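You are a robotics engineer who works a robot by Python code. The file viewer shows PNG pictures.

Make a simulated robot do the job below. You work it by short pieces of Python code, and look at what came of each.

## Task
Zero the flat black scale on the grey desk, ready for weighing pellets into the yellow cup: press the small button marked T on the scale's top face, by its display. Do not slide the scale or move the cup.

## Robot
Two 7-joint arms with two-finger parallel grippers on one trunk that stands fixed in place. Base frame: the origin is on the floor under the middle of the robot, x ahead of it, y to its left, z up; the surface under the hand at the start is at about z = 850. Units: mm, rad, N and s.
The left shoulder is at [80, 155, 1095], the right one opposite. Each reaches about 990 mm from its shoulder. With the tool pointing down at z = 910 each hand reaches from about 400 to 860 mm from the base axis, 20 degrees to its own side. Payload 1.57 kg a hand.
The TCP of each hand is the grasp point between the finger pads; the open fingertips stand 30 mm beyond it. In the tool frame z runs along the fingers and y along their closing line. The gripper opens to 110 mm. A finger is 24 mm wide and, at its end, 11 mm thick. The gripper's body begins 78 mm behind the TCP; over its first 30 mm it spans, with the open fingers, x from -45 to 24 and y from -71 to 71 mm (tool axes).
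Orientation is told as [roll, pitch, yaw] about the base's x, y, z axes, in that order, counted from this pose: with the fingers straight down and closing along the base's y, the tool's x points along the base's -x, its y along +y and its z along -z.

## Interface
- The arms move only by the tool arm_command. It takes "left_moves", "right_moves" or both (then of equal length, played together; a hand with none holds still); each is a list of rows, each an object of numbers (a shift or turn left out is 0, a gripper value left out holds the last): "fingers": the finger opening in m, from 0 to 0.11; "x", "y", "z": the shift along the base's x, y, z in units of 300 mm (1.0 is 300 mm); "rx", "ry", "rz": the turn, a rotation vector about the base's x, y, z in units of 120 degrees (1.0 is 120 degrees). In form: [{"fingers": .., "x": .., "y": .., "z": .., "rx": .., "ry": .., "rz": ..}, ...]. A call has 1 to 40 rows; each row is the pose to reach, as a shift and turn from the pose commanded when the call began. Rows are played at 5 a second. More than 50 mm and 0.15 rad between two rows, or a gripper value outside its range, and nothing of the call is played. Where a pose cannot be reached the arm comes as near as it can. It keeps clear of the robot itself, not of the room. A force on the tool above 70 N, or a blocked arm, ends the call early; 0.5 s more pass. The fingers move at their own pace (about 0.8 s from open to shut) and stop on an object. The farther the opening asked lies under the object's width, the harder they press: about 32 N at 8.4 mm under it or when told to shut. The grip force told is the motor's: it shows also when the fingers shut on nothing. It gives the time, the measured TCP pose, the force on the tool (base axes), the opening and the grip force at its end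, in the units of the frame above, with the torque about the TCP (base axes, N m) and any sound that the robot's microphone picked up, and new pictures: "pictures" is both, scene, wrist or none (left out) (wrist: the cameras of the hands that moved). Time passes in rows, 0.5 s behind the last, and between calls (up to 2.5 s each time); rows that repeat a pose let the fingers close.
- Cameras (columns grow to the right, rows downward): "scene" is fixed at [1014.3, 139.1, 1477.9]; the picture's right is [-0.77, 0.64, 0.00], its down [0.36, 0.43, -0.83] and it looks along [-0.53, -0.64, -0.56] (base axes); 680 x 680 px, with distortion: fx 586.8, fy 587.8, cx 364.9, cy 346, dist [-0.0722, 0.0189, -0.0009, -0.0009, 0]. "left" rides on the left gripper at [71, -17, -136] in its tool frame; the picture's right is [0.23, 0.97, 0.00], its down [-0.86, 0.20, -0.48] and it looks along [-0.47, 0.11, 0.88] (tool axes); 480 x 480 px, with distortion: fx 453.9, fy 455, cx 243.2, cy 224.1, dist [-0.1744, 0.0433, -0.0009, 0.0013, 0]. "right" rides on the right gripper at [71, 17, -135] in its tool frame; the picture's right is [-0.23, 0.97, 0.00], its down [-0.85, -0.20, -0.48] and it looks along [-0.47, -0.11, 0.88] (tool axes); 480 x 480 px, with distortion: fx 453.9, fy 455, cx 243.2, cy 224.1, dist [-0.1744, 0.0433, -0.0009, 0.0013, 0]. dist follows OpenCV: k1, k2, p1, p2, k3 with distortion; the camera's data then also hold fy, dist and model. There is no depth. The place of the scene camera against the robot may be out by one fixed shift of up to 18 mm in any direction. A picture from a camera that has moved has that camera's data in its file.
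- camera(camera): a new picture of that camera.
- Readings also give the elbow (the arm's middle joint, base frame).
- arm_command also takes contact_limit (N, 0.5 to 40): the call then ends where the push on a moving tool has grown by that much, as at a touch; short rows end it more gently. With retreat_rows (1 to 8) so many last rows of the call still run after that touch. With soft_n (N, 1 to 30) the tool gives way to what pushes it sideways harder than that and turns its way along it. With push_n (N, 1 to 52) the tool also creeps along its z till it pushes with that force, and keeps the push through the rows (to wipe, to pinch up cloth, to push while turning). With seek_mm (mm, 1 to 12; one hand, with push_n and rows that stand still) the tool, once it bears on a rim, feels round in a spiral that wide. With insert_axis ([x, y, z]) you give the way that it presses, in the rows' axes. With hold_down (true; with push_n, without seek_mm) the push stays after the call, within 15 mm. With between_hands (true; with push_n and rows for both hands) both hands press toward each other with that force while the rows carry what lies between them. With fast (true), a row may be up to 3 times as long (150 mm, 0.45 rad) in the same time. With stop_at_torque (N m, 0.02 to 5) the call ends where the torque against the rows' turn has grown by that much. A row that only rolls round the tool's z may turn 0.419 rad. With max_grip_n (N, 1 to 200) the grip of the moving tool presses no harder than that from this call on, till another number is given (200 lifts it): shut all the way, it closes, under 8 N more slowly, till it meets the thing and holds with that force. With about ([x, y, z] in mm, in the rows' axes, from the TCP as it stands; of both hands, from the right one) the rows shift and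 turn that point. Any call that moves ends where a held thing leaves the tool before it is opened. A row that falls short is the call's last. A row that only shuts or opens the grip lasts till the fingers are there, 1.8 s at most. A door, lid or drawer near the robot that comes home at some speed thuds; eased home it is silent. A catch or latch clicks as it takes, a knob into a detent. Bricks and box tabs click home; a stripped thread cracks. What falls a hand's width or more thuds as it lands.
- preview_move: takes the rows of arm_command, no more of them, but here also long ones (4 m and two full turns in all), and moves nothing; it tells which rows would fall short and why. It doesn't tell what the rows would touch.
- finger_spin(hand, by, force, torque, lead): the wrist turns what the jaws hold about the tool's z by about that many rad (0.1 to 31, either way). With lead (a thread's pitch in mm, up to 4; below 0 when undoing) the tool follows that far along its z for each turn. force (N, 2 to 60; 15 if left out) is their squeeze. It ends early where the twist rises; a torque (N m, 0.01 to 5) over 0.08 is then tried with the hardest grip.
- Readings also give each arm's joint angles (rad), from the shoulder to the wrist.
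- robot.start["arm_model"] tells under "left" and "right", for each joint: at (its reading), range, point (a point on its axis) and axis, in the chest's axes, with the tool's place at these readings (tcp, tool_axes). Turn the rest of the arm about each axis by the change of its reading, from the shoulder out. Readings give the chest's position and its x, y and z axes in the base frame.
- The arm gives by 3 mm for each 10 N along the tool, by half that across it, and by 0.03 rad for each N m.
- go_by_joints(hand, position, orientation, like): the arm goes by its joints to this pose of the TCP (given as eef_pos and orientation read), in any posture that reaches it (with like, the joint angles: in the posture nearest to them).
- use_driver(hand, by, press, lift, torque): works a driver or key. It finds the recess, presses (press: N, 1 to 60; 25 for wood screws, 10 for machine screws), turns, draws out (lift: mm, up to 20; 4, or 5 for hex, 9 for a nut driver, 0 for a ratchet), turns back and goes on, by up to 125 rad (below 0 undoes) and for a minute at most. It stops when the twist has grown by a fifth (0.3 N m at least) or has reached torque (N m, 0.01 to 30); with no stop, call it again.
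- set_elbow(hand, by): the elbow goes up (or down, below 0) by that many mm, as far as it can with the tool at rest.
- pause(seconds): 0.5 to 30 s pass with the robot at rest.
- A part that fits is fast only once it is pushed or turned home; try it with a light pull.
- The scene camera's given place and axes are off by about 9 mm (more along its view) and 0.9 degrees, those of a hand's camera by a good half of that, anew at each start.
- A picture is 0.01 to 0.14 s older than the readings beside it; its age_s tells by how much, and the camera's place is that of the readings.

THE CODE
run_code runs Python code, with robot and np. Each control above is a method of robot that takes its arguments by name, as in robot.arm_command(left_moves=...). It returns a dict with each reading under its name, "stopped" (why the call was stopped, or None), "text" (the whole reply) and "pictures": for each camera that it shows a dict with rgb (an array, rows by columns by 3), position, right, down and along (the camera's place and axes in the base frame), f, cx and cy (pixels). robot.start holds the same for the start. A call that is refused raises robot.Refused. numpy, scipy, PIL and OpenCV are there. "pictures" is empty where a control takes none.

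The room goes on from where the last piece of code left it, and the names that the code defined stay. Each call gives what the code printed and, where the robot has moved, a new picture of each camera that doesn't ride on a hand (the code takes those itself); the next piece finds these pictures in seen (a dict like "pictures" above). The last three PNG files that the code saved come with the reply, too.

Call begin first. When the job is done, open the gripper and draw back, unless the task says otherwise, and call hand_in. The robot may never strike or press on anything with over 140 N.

Request:
begin()

```text
The code runs in /workdir/runs/start0.
time_s: 0.0
left_eef_pos: [512.0, -19.5, 1057.8]
left_orientation: [0.0, -0.001, 0.0]
left_ft_force: [0.1, 0.1, 0.0]
left_moment: [0.0, 0.01, 0.03]
left_finger_gap: 110.1
left_grip_force: 0.0
left_joint angles: [-0.482, 0.361, -0.045, 1.854, -0.154, 1.0, 0.525]
left_elbow: [232.3, 131.8, 1454.4]
right_eef_pos: [333.7, -389.0, 1141.6]
right_orientation: [0.001, 0.001, 0.002]
right_ft_force: [0.0, 0.1, -0.6]
right_moment: [0.01, -0.03, 0.01]
right_finger_gap: 110.4
right_grip_force: 0.0
right_joint angles: [0.602, -0.18, -0.028, 2.059, -0.145, 1.169, -0.581]
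right_elbow: [54.7, -202.5, 1486.1]
chest position: [82.5, -1.3, 1094.6]
chest axes: [[1.0, 0.0004, -0.0023], [-0.0004, 1.0, 0.0007], [0.0023, -0.0007, 1.0]]
at 0 s; pictures: scene
```

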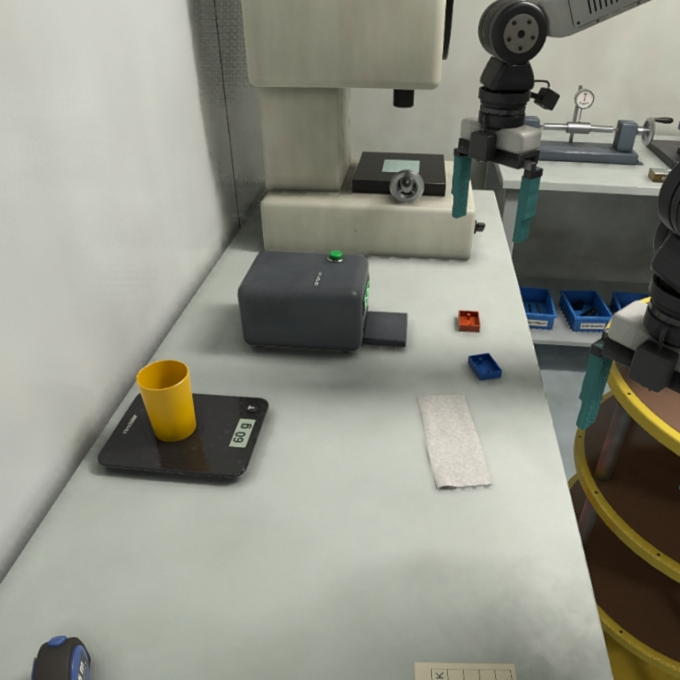

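```python
from PIL import Image
import cv2
print(robot.start.keys())
s=robot.start['pictures']['scene']
print({k:v for k,v in s.items() if k!='rgb'})
Image.fromarray(s['rgb']).crop((80,340,300,500)).resize((1100,800),Image.LANCZOS).save('a.png')
l=robot.camera(camera='left'); r=robot.camera(camera='right')
print(l['text'])
Image.fromarray(l['pictures']['left']['rgb']).save('l.png')
Image.fromarray(r['pictures']['right']['rgb']).save('r.png')
print(robot.start['arm_model'])
```

```text
dict_keys(['stopped', 'text', 'time_s', 'left_eef_pos', 'left_orientation', 'left_ft_force', 'left_moment', 'left_finger_gap', 'left_grip_force', 'left_joint angles', 'left_elbow', 'right_eef_pos', 'right_orientation', 'right_ft_force', 'right_moment', 'right_finger_gap', 'right_grip_force', 'right_joint angles', 'right_elbow', 'chest position', 'chest axes', 'pictures', 'arm_model'])
{'position': array([1014.3,  139.1, 1477.9]), 'right': array([-0.7704,  0.6375,  0.    ]), 'down': array([ 0.3578,  0.4324, -0.8277]), 'along': array([-0.5277, -0.6377, -0.5612]), 'f': 586.8, 'cx': 364.9, 'cy': 346.0, 'fy': 587.8, 'dist': array([-0.0722,  0.0189, -0.0009, -0.0009,  0.    ]), 'model': 'radial', 'age_s': 0.059}
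taken
{'left': {'at': [-0.48154, 0.36076, -0.0459, 1.85319, -0.15376, 1.00025, 0.52604], 'range': [[-2.25147, 2.25147], [-1.46608, 2.05949], [-2.56563, 2.56563], [0.03491, 2.56563], [-2.86234, 2.86234], [-2.00713, 2.00713], [-3.00197, 3.00197]], 'point': [[-2.2, 131.8, -147.9], [-2.6, 155.8, 0.2], [34.0, 154.4, 112.0], [152.0, 134.2, 362.1], [253.9, 81.9, 334.4], [426.6, -18.1, 207.5], [426.8, -18.1, 137.5]], 'axis': [[-0.0023, 0.16, 0.9871], [0.4634, 0.8749, -0.1408], [-0.3106, 0.0116, -0.9505], [0.4249, 0.8962, -0.1279], [-0.7301, 0.4228, 0.5368], [0.5018, 0.865, 0.0013], [-0.004, 0.0008, 1.0]], 'slides': [False, False, False, False, False, False, False], 'tcp': [427.5, -18.3, -35.5], 'tool_axes': [[-1.0, -0.0004, -0.004], [-0.0004, 1.0, -0.0008], [0.004, -0.0008, -1.0]]}, 'right': {'at': [0.60301, -0.17925, -0.02862, 2.05879, -0.14486, 1.16972, -0.58189], 'range': [[-2.25147, 2.25147], [-1.46608, 2.05949], [-2.56563, 2.56563], [0.03491, 2.56563], [-2.86234, 2.86234], [-2.00713, 2.00713], [-3.00197, 3.00197]], 'point': [[-2.2, -130.4, -147.7], [-2.6, -154.2, 0.4], [-20.1, -160.8, 116.6], [-30.5, -199.4, 390.9], [64.6, -268.5, 383.0], [246.9, -388.1, 291.4], [247.2, -388.1, 221.4]], 'axis': [[0.0023, 0.1586, -0.9873], [0.5668, 0.8132, 0.1319], [-0.1492, -0.0562, 0.9872], [0.5897, 0.7963, 0.1344], [0.771, -0.5056, -0.3872], [0.5489, 0.8359, 0.0014], [0.0038, -0.0007, -1.0]], 'slides': [False, False, False, False, False, False, False], 'tcp': [247.8, -388.2, 48.4], 'tool_axes': [[-1.0, -0.0009, -0.0038], [-0.0009, 1.0, -0.0007], [0.0038, -0.0007, -1.0]]}}
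at 0 s; pictures: a.png, l.png, r.png
```

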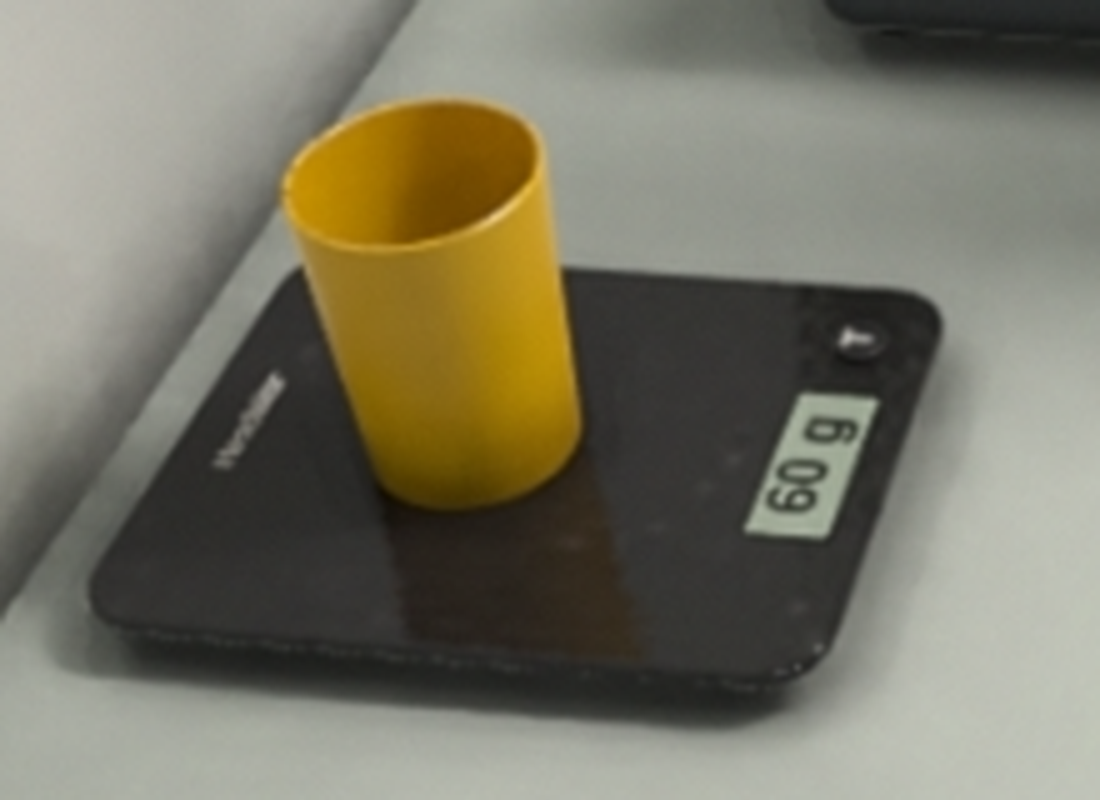

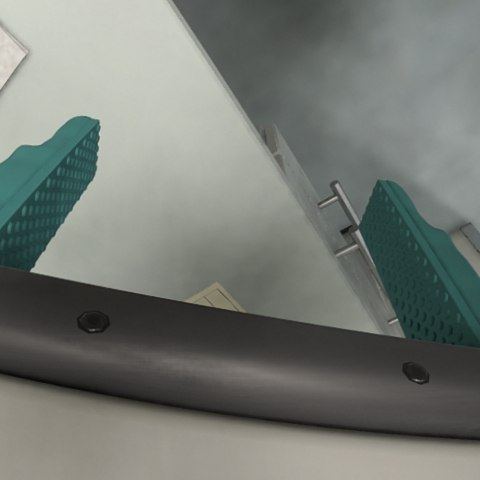

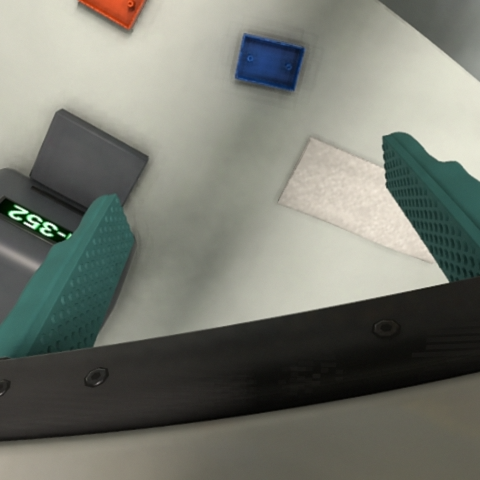

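```python
def ray(c,u,v):
    K=np.array([[c['f'],0,c['cx']],[0,c.get('fy',c['f']),c['cy']],[0,0,1]])
    p=cv2.undistortPoints(np.array([[[u,v]]],float),K,np.array(c['dist']))[0,0]
    d=p[0]*np.array(c['right'])+p[1]*np.array(c['down'])+np.array(c['along'])
    return np.array(c['position']),d/np.linalg.norm(d)
def onz(c,u,v,z):
    o,d=ray(c,u,v); return o+d*(z-o[2])/d[2]
def proj(c,P):
    K=np.array([[c['f'],0,c['cx']],[0,c.get('fy',c['f']),c['cy']],[0,0,1]])
    R=np.array([c['right'],c['down'],c['along']]); q=R@(np.array(P,float)-c['position'])
    return cv2.projectPoints(q.reshape(1,1,3),np.zeros(3),np.zeros(3),K,np.array(c['dist']))[0].ravel()
for n,(u,v,z) in dict(T=(251.5,407.5,872),c1=(268,399,870),c2=(241,477,870),c3=(96,464,870),c4=(141,393,870),cup=(176,431,870),cuptop=(163,374,970),disp=(242,433,870),edge1=(609,680,850),edge2=(495,192,850),wall1=(0,582,850),wall2=(240,230,850),box=(305,350,850),boxtop=(336,256,960),cloth=(455,440,850)).items():
    print(n,onz(s,u,v,z).round())
```

```text
T [ 696. -530.  872.]
c1 [ 663. -534.  870.]
c2 [ 783. -411.  870.]
c3 [ 935. -565.  870.]
c4 [ 819. -682.  870.]
cup [ 813. -557.  870.]
cuptop [ 809. -569.  970.]
disp [ 737. -489.  870.]
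edge1 [626.  75. 850.]
edge2 [-442. -978.  850.]
wall1 [1096. -462.  850.]
wall2 [  328. -1221.   850.]
box [ 520. -636.  850.]
boxtop [ 365. -738.  960.]
cloth [ 481. -286.  850.]
at 0 s; pictures: none, as the robot has not moved
```

```python
from scipy.spatial.transform import Rotation as Rot
cur=robot.start
def row(dp,rv=(0,0,0),f=None):
    d=dict(x=dp[0]/300,y=dp[1]/300,z=dp[2]/300,rx=rv[0]/np.radians(120),ry=rv[1]/np.radians(120),rz=rv[2]/np.radians(120))
    if f is not None: d['fingers']=f
    return {k:float(v) for k,v in d.items()}
p0=np.array(cur['right_eef_pos'])
for yaw in (0,-40):
  for P in ([620,-480,1050],[696,-530,1000],[696,-530,900]):
    r=robot.preview_move(right_moves=[row(np.array(P)-p0,(0,0,np.radians(yaw)))])
    print(yaw,P,r['text'])
```

```text
0 [620, -480, 1050] every row is in reach
0 [696, -530, 1000] every row is in reach
0 [696, -530, 900] every row is in reach
-40 [620, -480, 1050] every row is in reach
-40 [696, -530, 1000] every row is in reach
-40 [696, -530, 900] every row is in reach
at 0 s; pictures: scene
```

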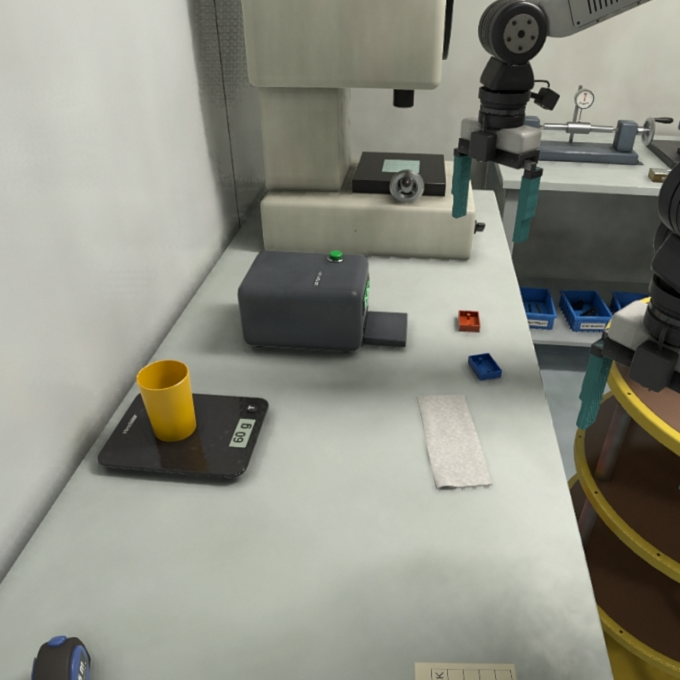

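```python
def Rof(o): return Rot.from_euler('xyz',o)
def move(P,ori=None,f=None,step=30,rstep=0.1,hold=1,**kw):
    global cur,cmdP,cmdR
    dp=np.array(P,float)-cmdP
    Rt=cmdR if ori is None else Rof(ori)
    rv=(Rt*cmdR.inv()).as_rotvec()
    n=int(max(1,np.ceil(np.linalg.norm(dp)/step),np.ceil(np.linalg.norm(rv)/rstep)))
    rows=[row(dp*(i+1)/n,rv*(i+1)/n,f) for i in range(n)]
    rows+= [rows[-1]]*hold
    cur=robot.arm_command(right_moves=rows,**kw)
    if cur['stopped'] is None: cmdP=np.array(P,float); cmdR=Rt
    else: cmdP=np.array(cur['right_eef_pos']); cmdR=Rof(cur['right_orientation'])
    print({k:cur[k] for k in ('stopped','right_eef_pos','right_orientation','right_ft_force','right_moment','right_finger_gap')})
    return cur
cmdP=np.array(robot.start['right_eef_pos']); cmdR=Rof([0,0,0])
move([660,-495,1050],[0,0,np.radians(-45)],pictures='wrist')
print(cur['text'])
w1=cur['pictures']['right']
Image.fromarray(w1['rgb']).resize((960,960),Image.LANCZOS).save('r.png')
```

```text
{'stopped': None, 'right_eef_pos': [660.2, -498.0, 1051.1], 'right_orientation': [0.0, -0.003, -0.781], 'right_ft_force': [0.5, 0.3, 0.3], 'right_moment': [-0.01, -0.03, 0.0], 'right_finger_gap': 110.4}
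time_s: 3.6
left_eef_pos: [512.4, -20.0, 1057.8]
left_orientation: [0.002, 0.001, 0.0]
left_ft_force: [0.1, 0.2, -0.4]
left_moment: [-0.02, -0.01, -0.01]
left_finger_gap: 110.1
left_grip_force: 0.0
left_joint angles: [-0.482, 0.358, -0.045, 1.855, -0.154, 1.002, 0.527]
left_elbow: [238.1, 130.5, 1452.6]
right_eef_pos: [660.2, -498.0, 1051.1]
right_orientation: [0.0, -0.003, -0.781]
right_ft_force: [0.5, 0.3, 0.3]
right_moment: [-0.01, -0.03, 0.0]
right_finger_gap: 110.4
right_grip_force: 0.0
right_joint angles: [0.456, 0.766, -0.068, 0.923, -0.094, 1.37, 0.293]
right_elbow: [349.0, -325.3, 1325.4]
right joints allow a turn about the tool's z of: [2.967, -3.491]
chest position: [82.7, -1.7, 1094.6]
chest axes: [[1.0, 0.0, -0.0034], [0.0, 1.0, 0.0011], [0.0034, -0.0011, 1.0]]
at 4 s; pictures: scene, r.png
```

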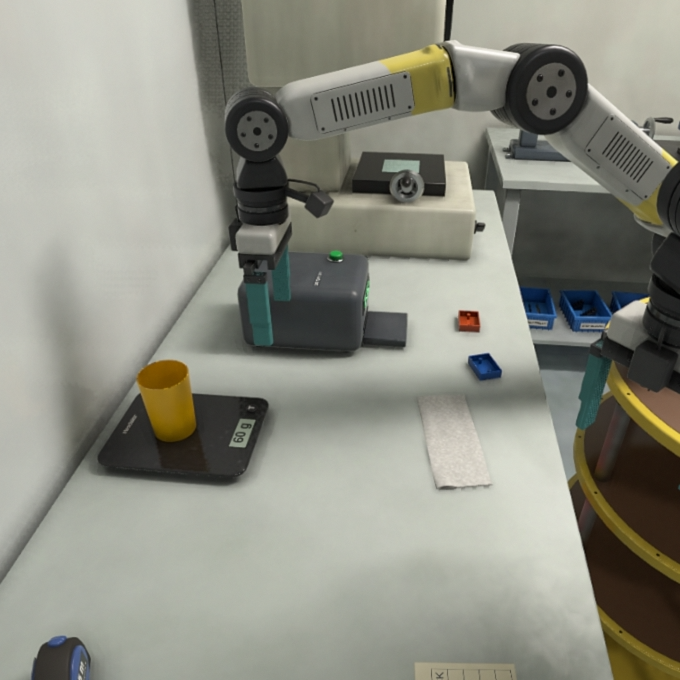

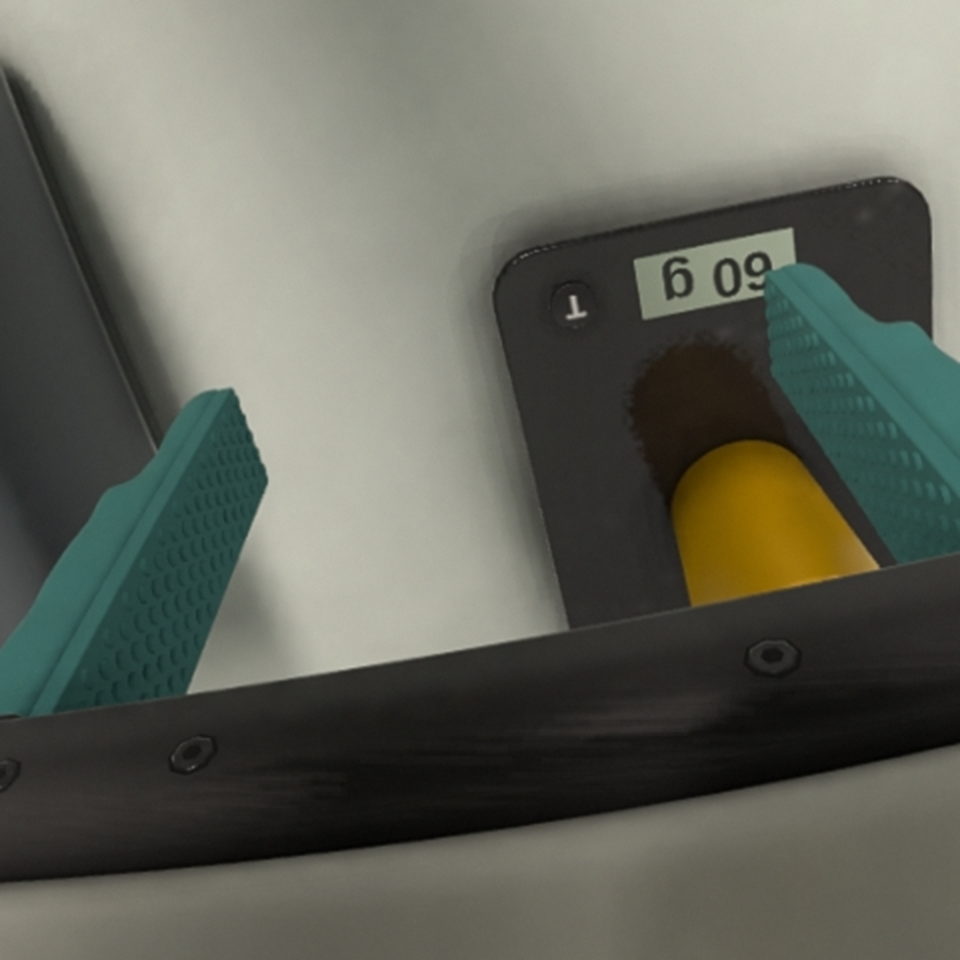

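```python
def tri(obs):
    A=np.zeros((3,3));b=np.zeros(3)
    for c,u,v in obs:
        o,d=ray(c,u,v);M=np.eye(3)-np.outer(d,d);A+=M;b+=M@o
    P=np.linalg.solve(A,b)
    return P,[ (proj(c,P)-[u,v]).round(1) for c,u,v in obs]
print(tri([(s,251,407.5),(w1,287,153)]))
for z in (860,870,880): print(onz(w1,287,153,z))
move([680,-520,980],pictures='wrist')
w2=cur['pictures']['right']
Image.fromarray(w2['rgb']).resize((960,960),Image.LANCZOS).save('r.png')
```

```text
(array([ 703.51067388, -509.75100875,  888.32577431]), [array([1.7, 0.5]), array([1. , 3.9])])
[ 709.17047636 -514.75215126  860.        ]
[ 706.40693157 -512.27514784  870.        ]
[ 703.64338679 -509.79814442  880.        ]
{'stopped': None, 'right_eef_pos': [677.3, -520.4, 979.2], 'right_orientation': [0.0, -0.001, -0.781], 'right_ft_force': [0.6, -0.3, -0.4], 'right_moment': [-0.04, 0.02, 0.01], 'right_finger_gap': 110.4}
at 5 s; pictures: scene, r.png
```

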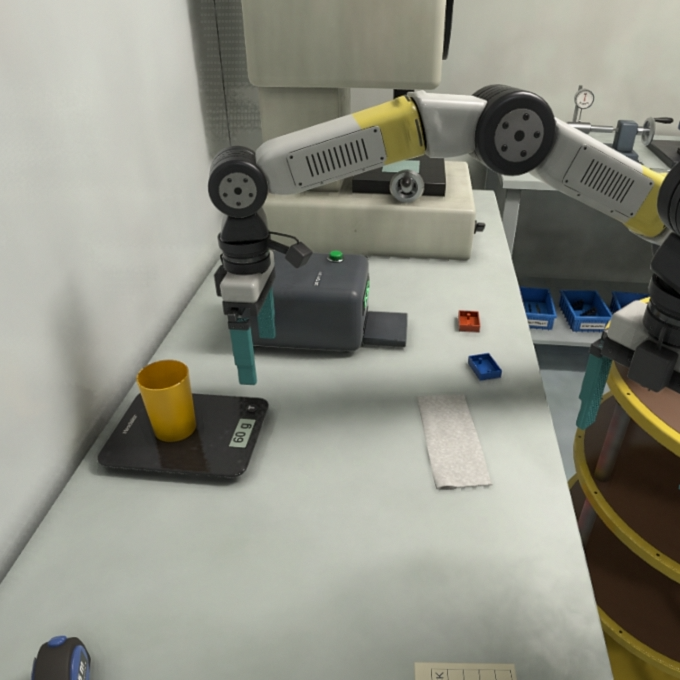

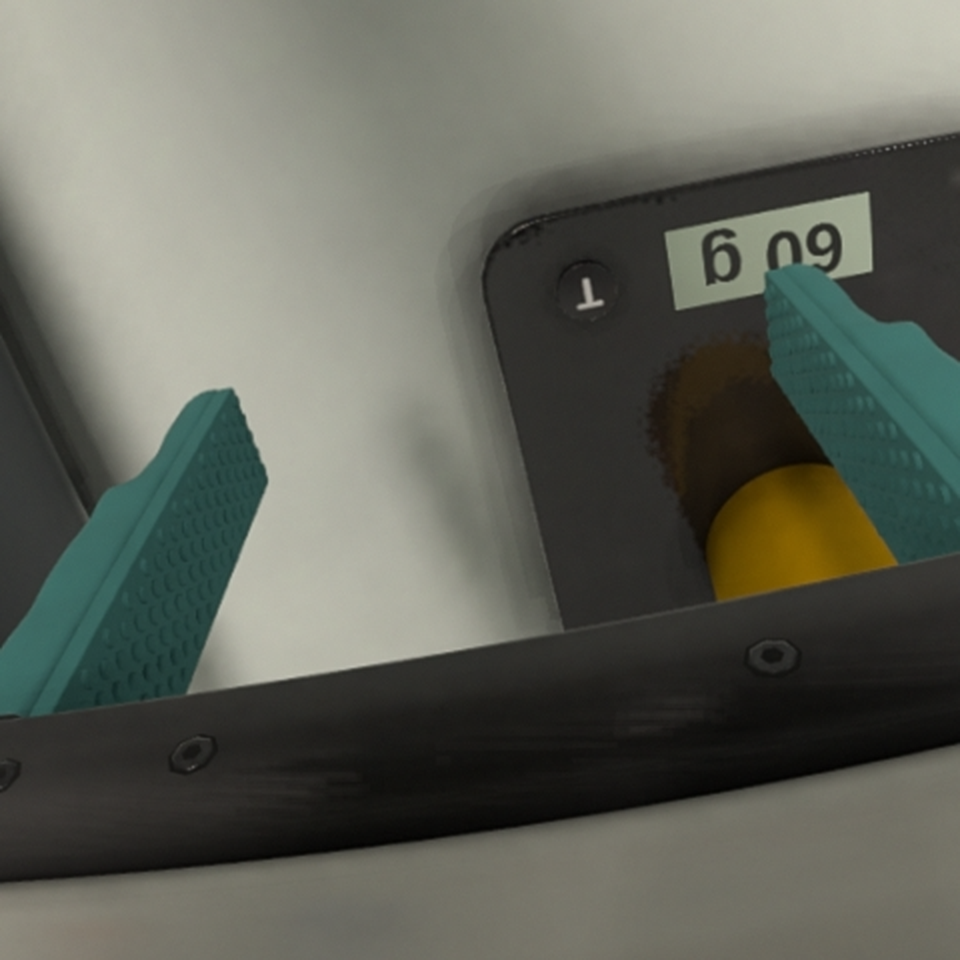

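```python
move([720,-455,980],pictures='wrist',hold=2)
w3=cur['pictures']['right']
Image.fromarray(w3['rgb']).resize((960,960),Image.LANCZOS).save('r.png')
move([650,-465,950],pictures='wrist',hold=2)
w4=cur['pictures']['right']
Image.fromarray(w4['rgb']).resize((960,960),Image.LANCZOS).save('r2.png')
```

```text
{'stopped': None, 'right_eef_pos': [718.1, -455.3, 980.9], 'right_orientation': [0.0, -0.002, -0.784], 'right_ft_force': [0.0, 0.1, 0.4], 'right_moment': [-0.02, 0.0, 0.0], 'right_finger_gap': 110.4}
{'stopped': None, 'right_eef_pos': [647.4, -465.9, 950.8], 'right_orientation': [0.0, -0.002, -0.784], 'right_ft_force': [-0.3, -0.6, -0.7], 'right_moment': [0.0, 0.0, 0.02], 'right_finger_gap': 110.4}
at 7 s; pictures: scene, r.png, r2.png
```

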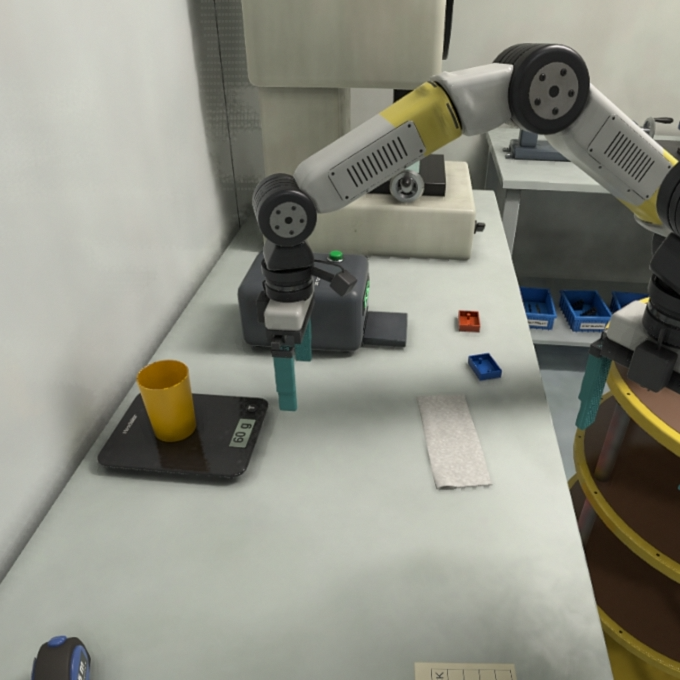

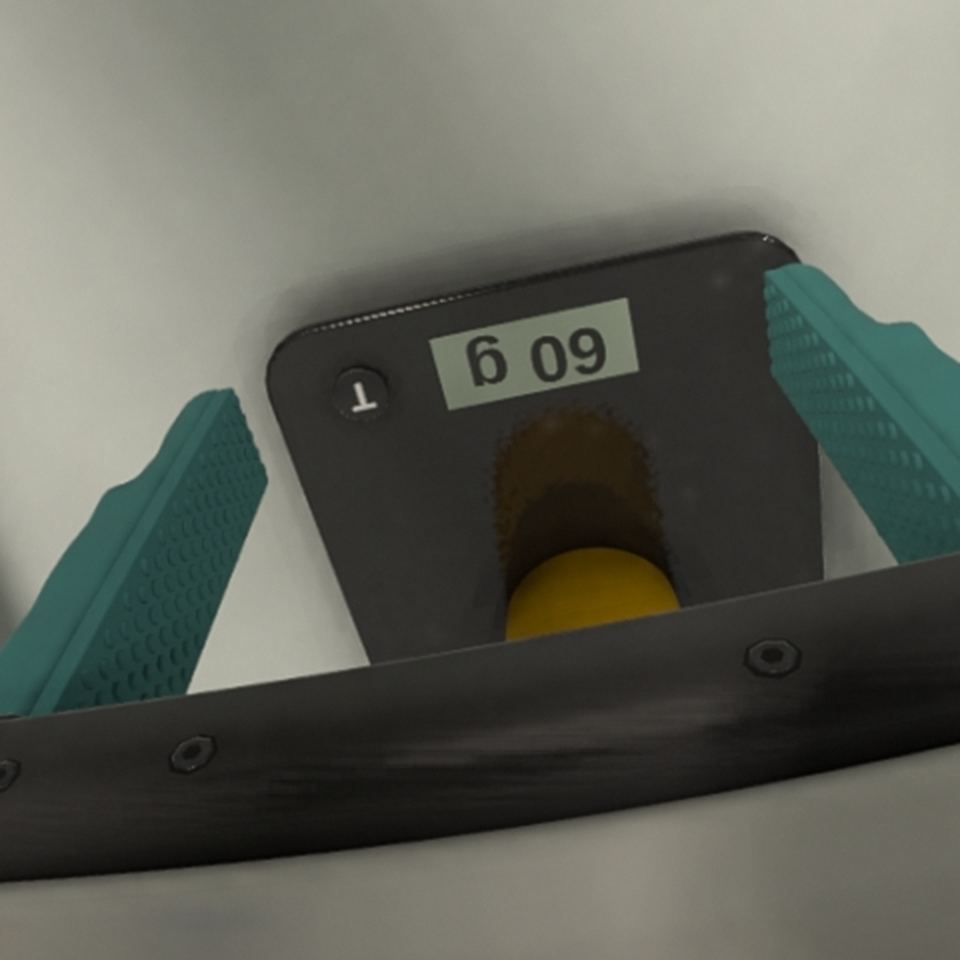

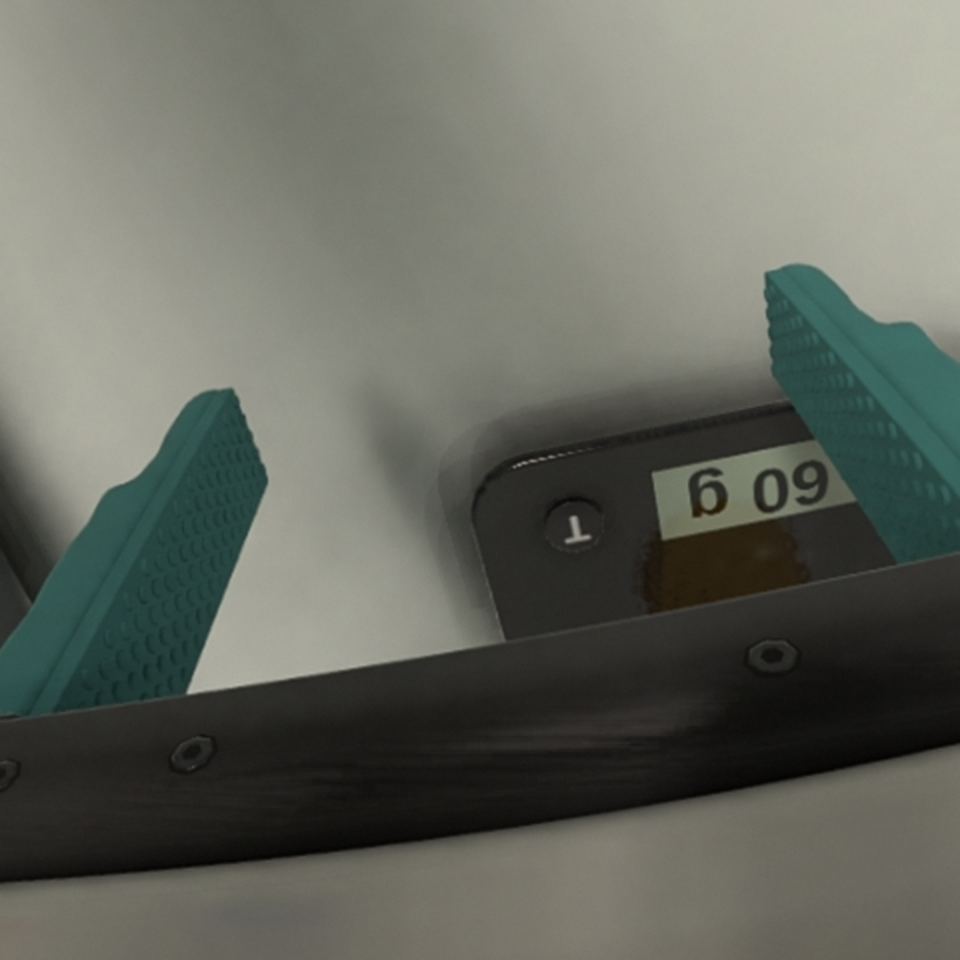

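```python
h=lambda u,v:((u-0.5)/2,(v-0.5)/2)
Tobs=[(w1,*h(574,306)),(w2,*h(588,293)),(w3,*h(362,396)),(w4,*h(576,527))]
print(tri(Tobs))
print(tri([(w1,*h(634,259)),(w2,*h(665,232)),(w3,*h(429,339)),(w4,*h(652,472))]))
print(tri([(w1,*h(644,320)),(w2,*h(676,310)),(w3,*h(448,410)),(w4,*h(663,541))]))
print(tri([(w1,*h(793,228)),(w2,*h(868,192)),(w3,*h(627,297))]))
# fingertip check
def toolpt(c,p):
    R=Rof(c['right_orientation']).as_matrix()@np.diag([-1,1,-1]); return np.array(c['right_eef_pos'])+R@np.array(p,float)
for p in ([12,55,30],[-12,55,30],[12,-55,30],[-12,-55,30]): print(p,proj(w4,toolpt(cur,p))*2)
move(cmdP,f=0.0,hold=5,pictures='wrist')
w5=cur['pictures']['right']
for p in ([12,0,30],[-12,0,30],[0,0,30]): print(p,proj(w5,toolpt(cur,p))*2)
Image.fromarray(w5['rgb']).resize((960,960),Image.LANCZOS).save('r.png')
Image.fromarray(w4['rgb']).crop((230,210,350,310)).resize((960,800),Image.LANCZOS).point(lambda x:min(255,x*2)).save('r2.png')
```

```text
(array([ 709.05596108, -514.76528229,  862.85577976]), [array([0.5, 1.5]), array([1.1, 0.6]), array([-1.9, -0.7]), array([ 0.2, -1.6])])
(array([ 717.51412597, -488.13547629,  861.74162087]), [array([0.1, 1.4]), array([1.2, 0.5]), array([-1.8, -0.5]), array([ 0.4, -1.8])])
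(array([ 734.251069  , -505.04928655,  862.82052672]), [array([0. , 1.1]), array([1.5, 0.8]), array([-1.9, -0.3]), array([ 0.3, -1.8])])
(array([ 762.46944909, -446.15418929,  855.44293922]), [array([-0.2,  0.7]), array([0.6, 0.6]), array([-0.4, -1.4])])
[12, 55, 30] [753.89025476 258.45864858]
[-12, 55, 30] [765.35228341 370.87643054]
[12, -55, 30] [210.77067939 378.15098793]
[-12, -55, 30] [250.70745719 477.58602599]
{'stopped': None, 'right_eef_pos': [647.7, -466.1, 950.5], 'right_orientation': [0.0, 0.006, -0.784], 'right_ft_force': [0.2, 0.3, -0.3], 'right_moment': [0.0, 0.02, -0.01], 'right_finger_gap': 0.0}
[12, 0, 30] [471.34962159 317.30556142]
[-12, 0, 30] [499.06758937 426.03315736]
[0, 0, 30] [485.61515681 373.2373701 ]
at 10 s; pictures: scene, r.png, r2.png
```

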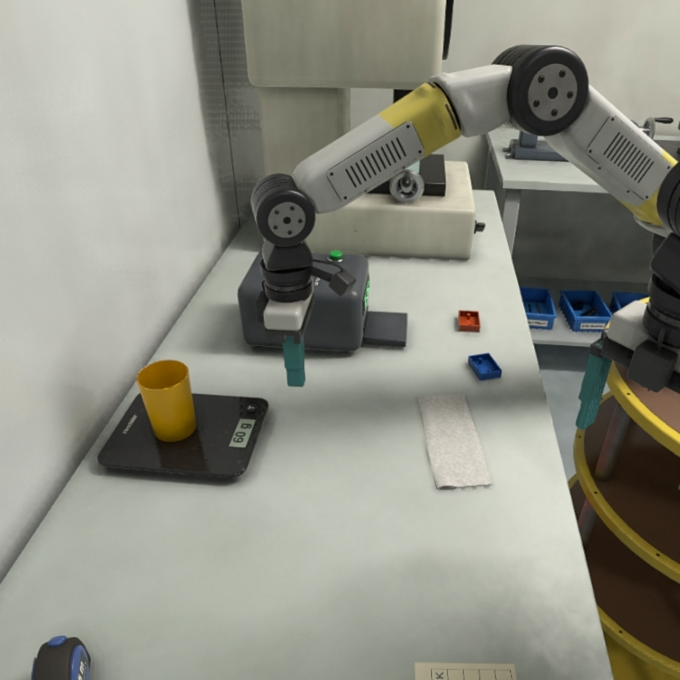

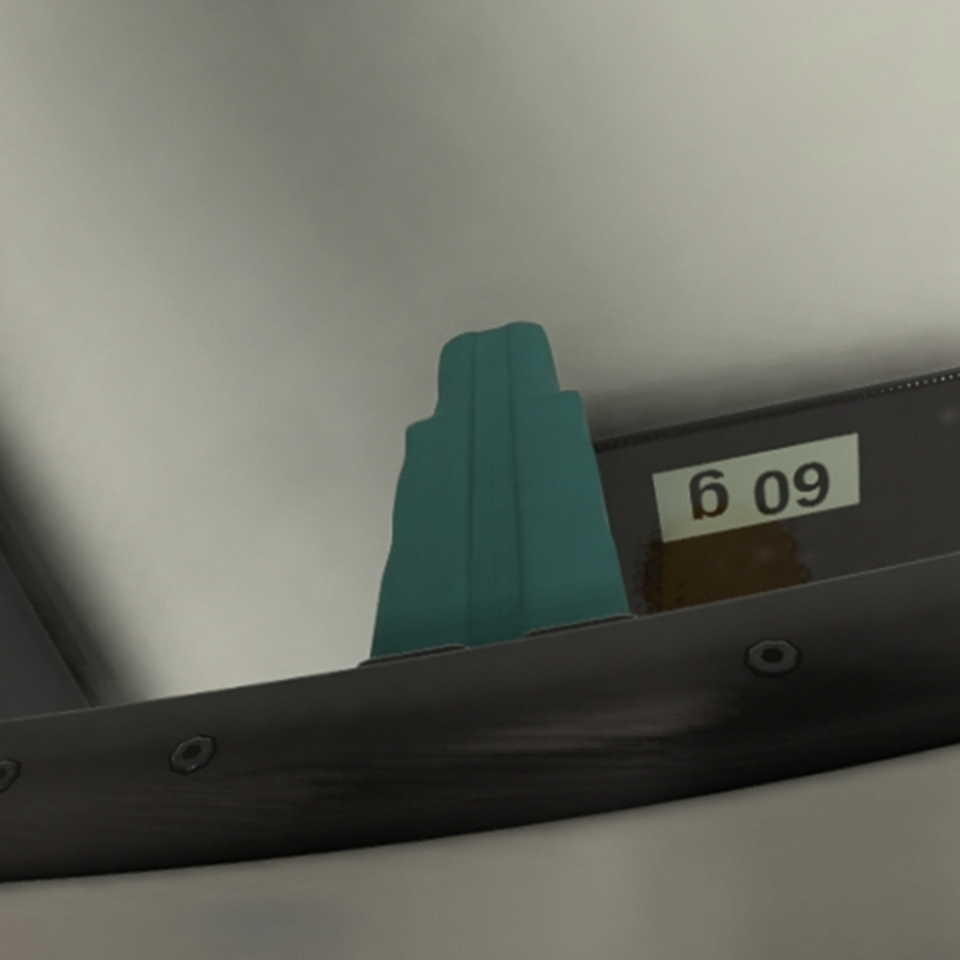

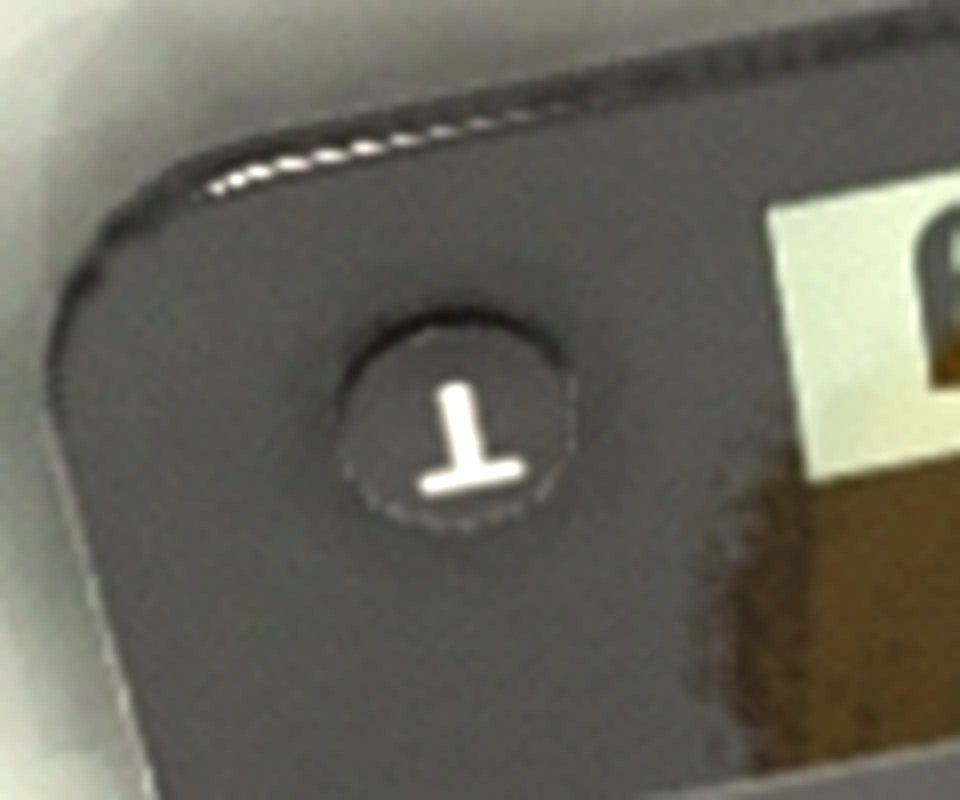

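```python
from scipy.optimize import least_squares
Rtool=Rof(cur['right_orientation']).as_matrix()@np.diag([-1,1,-1])
Rc=np.array([w5['right'],w5['down'],w5['along']])
camtool=dict(w5); camtool['position']=Rtool.T@(w5['position']-np.array(cur['right_eef_pos']))
for k in ('right','down','along'): camtool[k]=Rtool.T@w5[k]
print(camtool['position'])
def corr(c,x):
    R=np.array([c['right'],c['down'],c['along']]); d=dict(c)
    d['position']=c['position']+R.T@x[:3]
    R2=Rot.from_rotvec(x[3:6]).as_matrix()@R
    d['right'],d['down'],d['along']=R2
    return d
tracks=[Tobs,
[(w1,*h(634,259)),(w2,*h(665,232)),(w3,*h(429,339)),(w4,*h(652,472)),(w5,*h(652,474))],
[(w1,*h(644,320)),(w2,*h(676,310)),(w3,*h(448,410)),(w4,*h(663,541)),(w5,*h(664,542))],
[(w1,*h(793,228)),(w2,*h(868,192)),(w3,*h(627,297)),(w5,*h(858,433))],
[(w2,*h(872,271)),(w3,*h(639,371)),(w5,*h(860,503))]]
def res(x):
    r=list(x[:3]/3)+list(x[3:6]/0.006)+[(x[6]-11)/1.5]
    ct=corr(camtool,x);w=x[6]
    for p,uv in (([w,55.2,30],(766,274)),([w,-55.2,30],(232,389)),([-w,55.2,30],(772,372)),([-w,-55.2,30],(268,481)),([w,0,30],(492,329))):
        r+=list((proj(ct,p)-h(*uv))/1.0)
    for i,t in enumerate(tracks):
        for c,u,v in t: r+=list((proj(corr(c,x),x[7+3*i:10+3*i])-[u,v])/0.7)
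    return np.array(r)
x0=np.r_[np.zeros(6),11,np.concatenate([tri(t)[0] for t in tracks])]
sol=least_squares(res,x0,x_scale=np.r_[1,1,1,.003,.003,.003,np.ones(16)]);X=sol.x
print(X[:7].round(4));print(X[7:].reshape(-1,3).round(1));print(sol.fun.round(1))
```

```text
[  70.99693316   16.71516611 -133.87643073]
[-2.52150e+00 -2.76680e+00 -6.43960e+00  1.03000e-02  4.60000e-03
 -3.70000e-03  1.11211e+01]
[[ 704.6 -514.7  867.8]
 [ 713.1 -488.1  866.9]
 [ 729.9 -505.1  867.8]
 [ 756.8 -446.3  864.4]
 [ 774.  -463.6  864.6]]
[-0.8 -0.9 -2.1  1.7  0.8 -0.6  0.1 -0.6 -1.2  0.   0.5  1.5  0.4  0.1
 -0.8 -1.1  1.   0.9  1.   1.1  1.5 -2.4 -0.2  0.4 -2.1  0.3  1.1  1.1
  1.5 -2.7  0.5  0.3 -1.7  1.  -1.1  0.2  0.5  1.6  1.8 -2.5  0.4  0.2
 -2.3  0.4 -0.3  0.3  0.5  1.7  1.7 -2.2  0.5  0.3 -2.5  1.7  2.  -2.
  0.   0.3 -2.1]
at 10 s; pictures: none, as the robot has not moved
```

```python
move([706,-515,950],step=20,hold=2)
move([706,-515,923],step=10,hold=3,pictures='both',contact_limit=4)
w6=cur['pictures']['right']; s6=cur['pictures']['scene']
c6=corr(w6,X)
im=cv2.resize(w6['rgb'],(960,960),interpolation=cv2.INTER_CUBIC)
im=np.clip(im*1.5,0,255).astype(np.uint8)
tp=toolpt(cur,[0,0,30]);print(tp)
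for P,col in ((X[7:10],(255,0,0)),([tp[0],tp[1],868],(0,255,0)),(X[10:13],(255,0,0)),(X[13:16],(255,0,0))):
    q=proj(c6,P)*2+.5; print(q); cv2.circle(im,tuple(int(round(a)) for a in q),3,col,-1)
Image.fromarray(im).save('r.png')
Image.fromarray(s6['rgb']).crop((130,330,310,490)).resize((1080,960),Image.LANCZOS).save('a.png')
```

```text
{'stopped': None, 'right_eef_pos': [705.4, -514.9, 950.2], 'right_orientation': [-0.002, 0.008, -0.783], 'right_ft_force': [0.8, 0.0, -0.6], 'right_moment': [0.02, -0.02, 0.01], 'right_finger_gap': 0.0}
{'stopped': None, 'right_eef_pos': [704.3, -514.8, 923.1], 'right_orientation': [0.001, 0.006, -0.784], 'right_ft_force': [-0.4, 0.3, -0.4], 'right_moment': [0.01, -0.02, 0.01], 'right_finger_gap': 0.0}
[ 704.19372729 -514.65165685  893.100555  ]
[509.81702498 332.52604507]
[508.39877985 331.76018382]
[605.36515738 255.33522775]
[622.9987282  353.45955144]
at 13 s; pictures: scene, r.png, a.png
```

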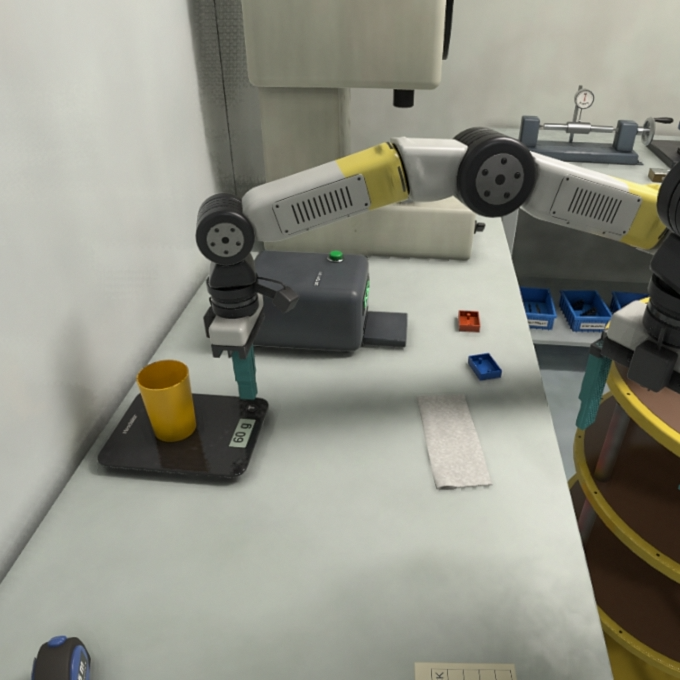

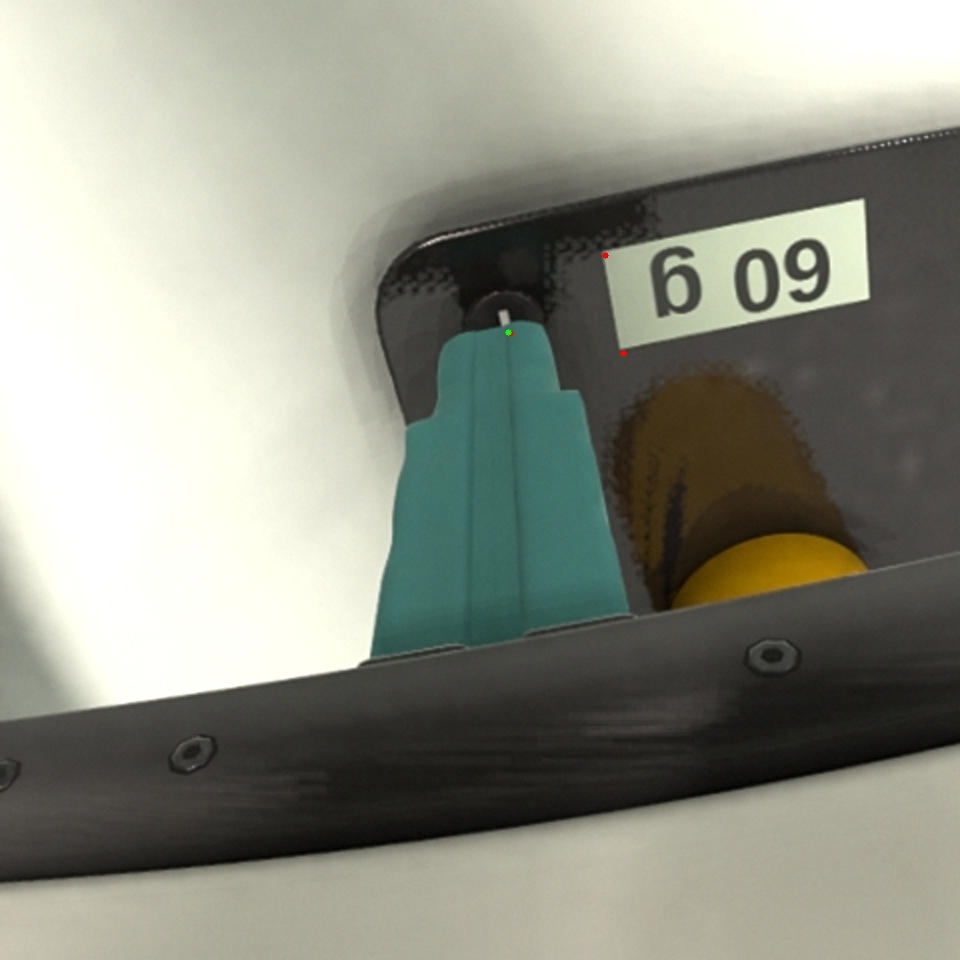

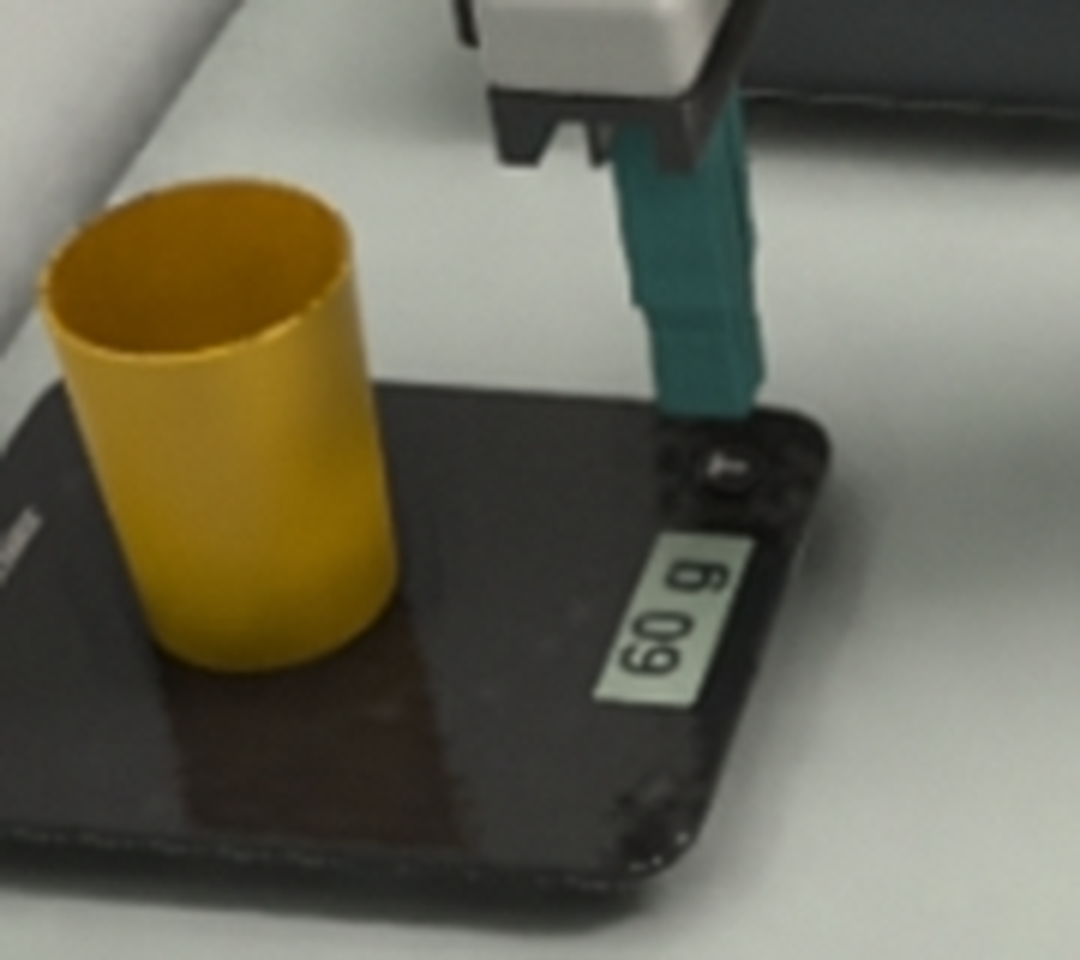

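```python
move([706,-515,908],step=3,hold=1,contact_limit=2.5)
print(cur['text'])
if cur['stopped'] is None:
    rows=[row([0,0,-0.6*(i+1)]) for i in range(30)]
    rows+=[row([0,0,-18+8]),row([0,0,-18+18]),row([0,0,-18+30])]
    cur=robot.arm_command(right_moves=rows,contact_limit=3,retreat_rows=3,pictures='both')
    print(cur['text'])
    Image.fromarray(cur['pictures']['right']['rgb']).resize((960,960),Image.LANCZOS).save('r.png')
```

```text
{'stopped': None, 'right_eef_pos': [705.2, -515.5, 907.9], 'right_orientation': [0.001, 0.006, -0.784], 'right_ft_force': [-0.2, -0.4, 0.1], 'right_moment': [0.0, -0.02, -0.01], 'right_finger_gap': 0.0}
time_s: 14.0
left_eef_pos: [511.3, -20.5, 1056.3]
left_orientation: [0.002, 0.001, 0.0]
left_ft_force: [0.3, -0.5, 0.0]
left_moment: [0.0, 0.0, 0.0]
left_finger_gap: 110.1
left_grip_force: 0.2
left_joint angles: [-0.482, 0.358, -0.045, 1.855, -0.154, 1.0, 0.527]
left_elbow: [235.3, 134.2, 1457.2]
right_eef_pos: [705.2, -515.5, 907.9]
right_orientation: [0.001, 0.006, -0.784]
right_ft_force: [-0.2, -0.4, 0.1]
right_moment: [0.0, -0.02, -0.01]
right_finger_gap: 0.0
right_grip_force: 24.5
right_joint angles: [0.492, 1.079, -0.045, 0.707, -0.101, 1.281, 0.295]
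right_elbow: [397.0, -350.9, 1215.8]
right joints allow a turn about the tool's z of: [2.967, -3.491]
chest position: [83.0, -1.9, 1094.6]
chest axes: [[1.0, 0.0, -0.0036], [0.0, 1.0, 0.0012], [0.0036, -0.0012, 1.0]]
time_s: 20.0
left_eef_pos: [511.3, -20.5, 1056.3]
left_orientation: [0.002, 0.001, 0.0]
left_ft_force: [0.1, -0.4, 0.7]
left_moment: [0.02, 0.01, -0.03]
left_finger_gap: 110.1
left_grip_force: 0.1
left_joint angles: [-0.482, 0.358, -0.045, 1.855, -0.154, 1.0, 0.527]
left_elbow: [235.3, 134.2, 1457.2]
right_eef_pos: [703.2, -515.6, 929.5]
right_orientation: [0.001, 0.006, -0.784]
right_ft_force: [-0.4, -0.2, 0.1]
right_moment: [-0.01, -0.01, 0.03]
right_finger_gap: 0.0
right_grip_force: 25.0
right_joint angles: [0.489, 1.054, -0.047, 0.698, -0.099, 1.314, 0.293]
right_elbow: [396.3, -349.4, 1227.4]
right joints allow a turn about the tool's z of: [2.967, -3.491]
a touch in row 20; it went on from row 31
chest position: [82.9, -1.8, 1094.6]
chest axes: [[1.0, 0.0, -0.0036], [0.0, 1.0, 0.0012], [0.0036, -0.0012, 1.0]]
heard: click
at 20 s; pictures: scene, r.png
```

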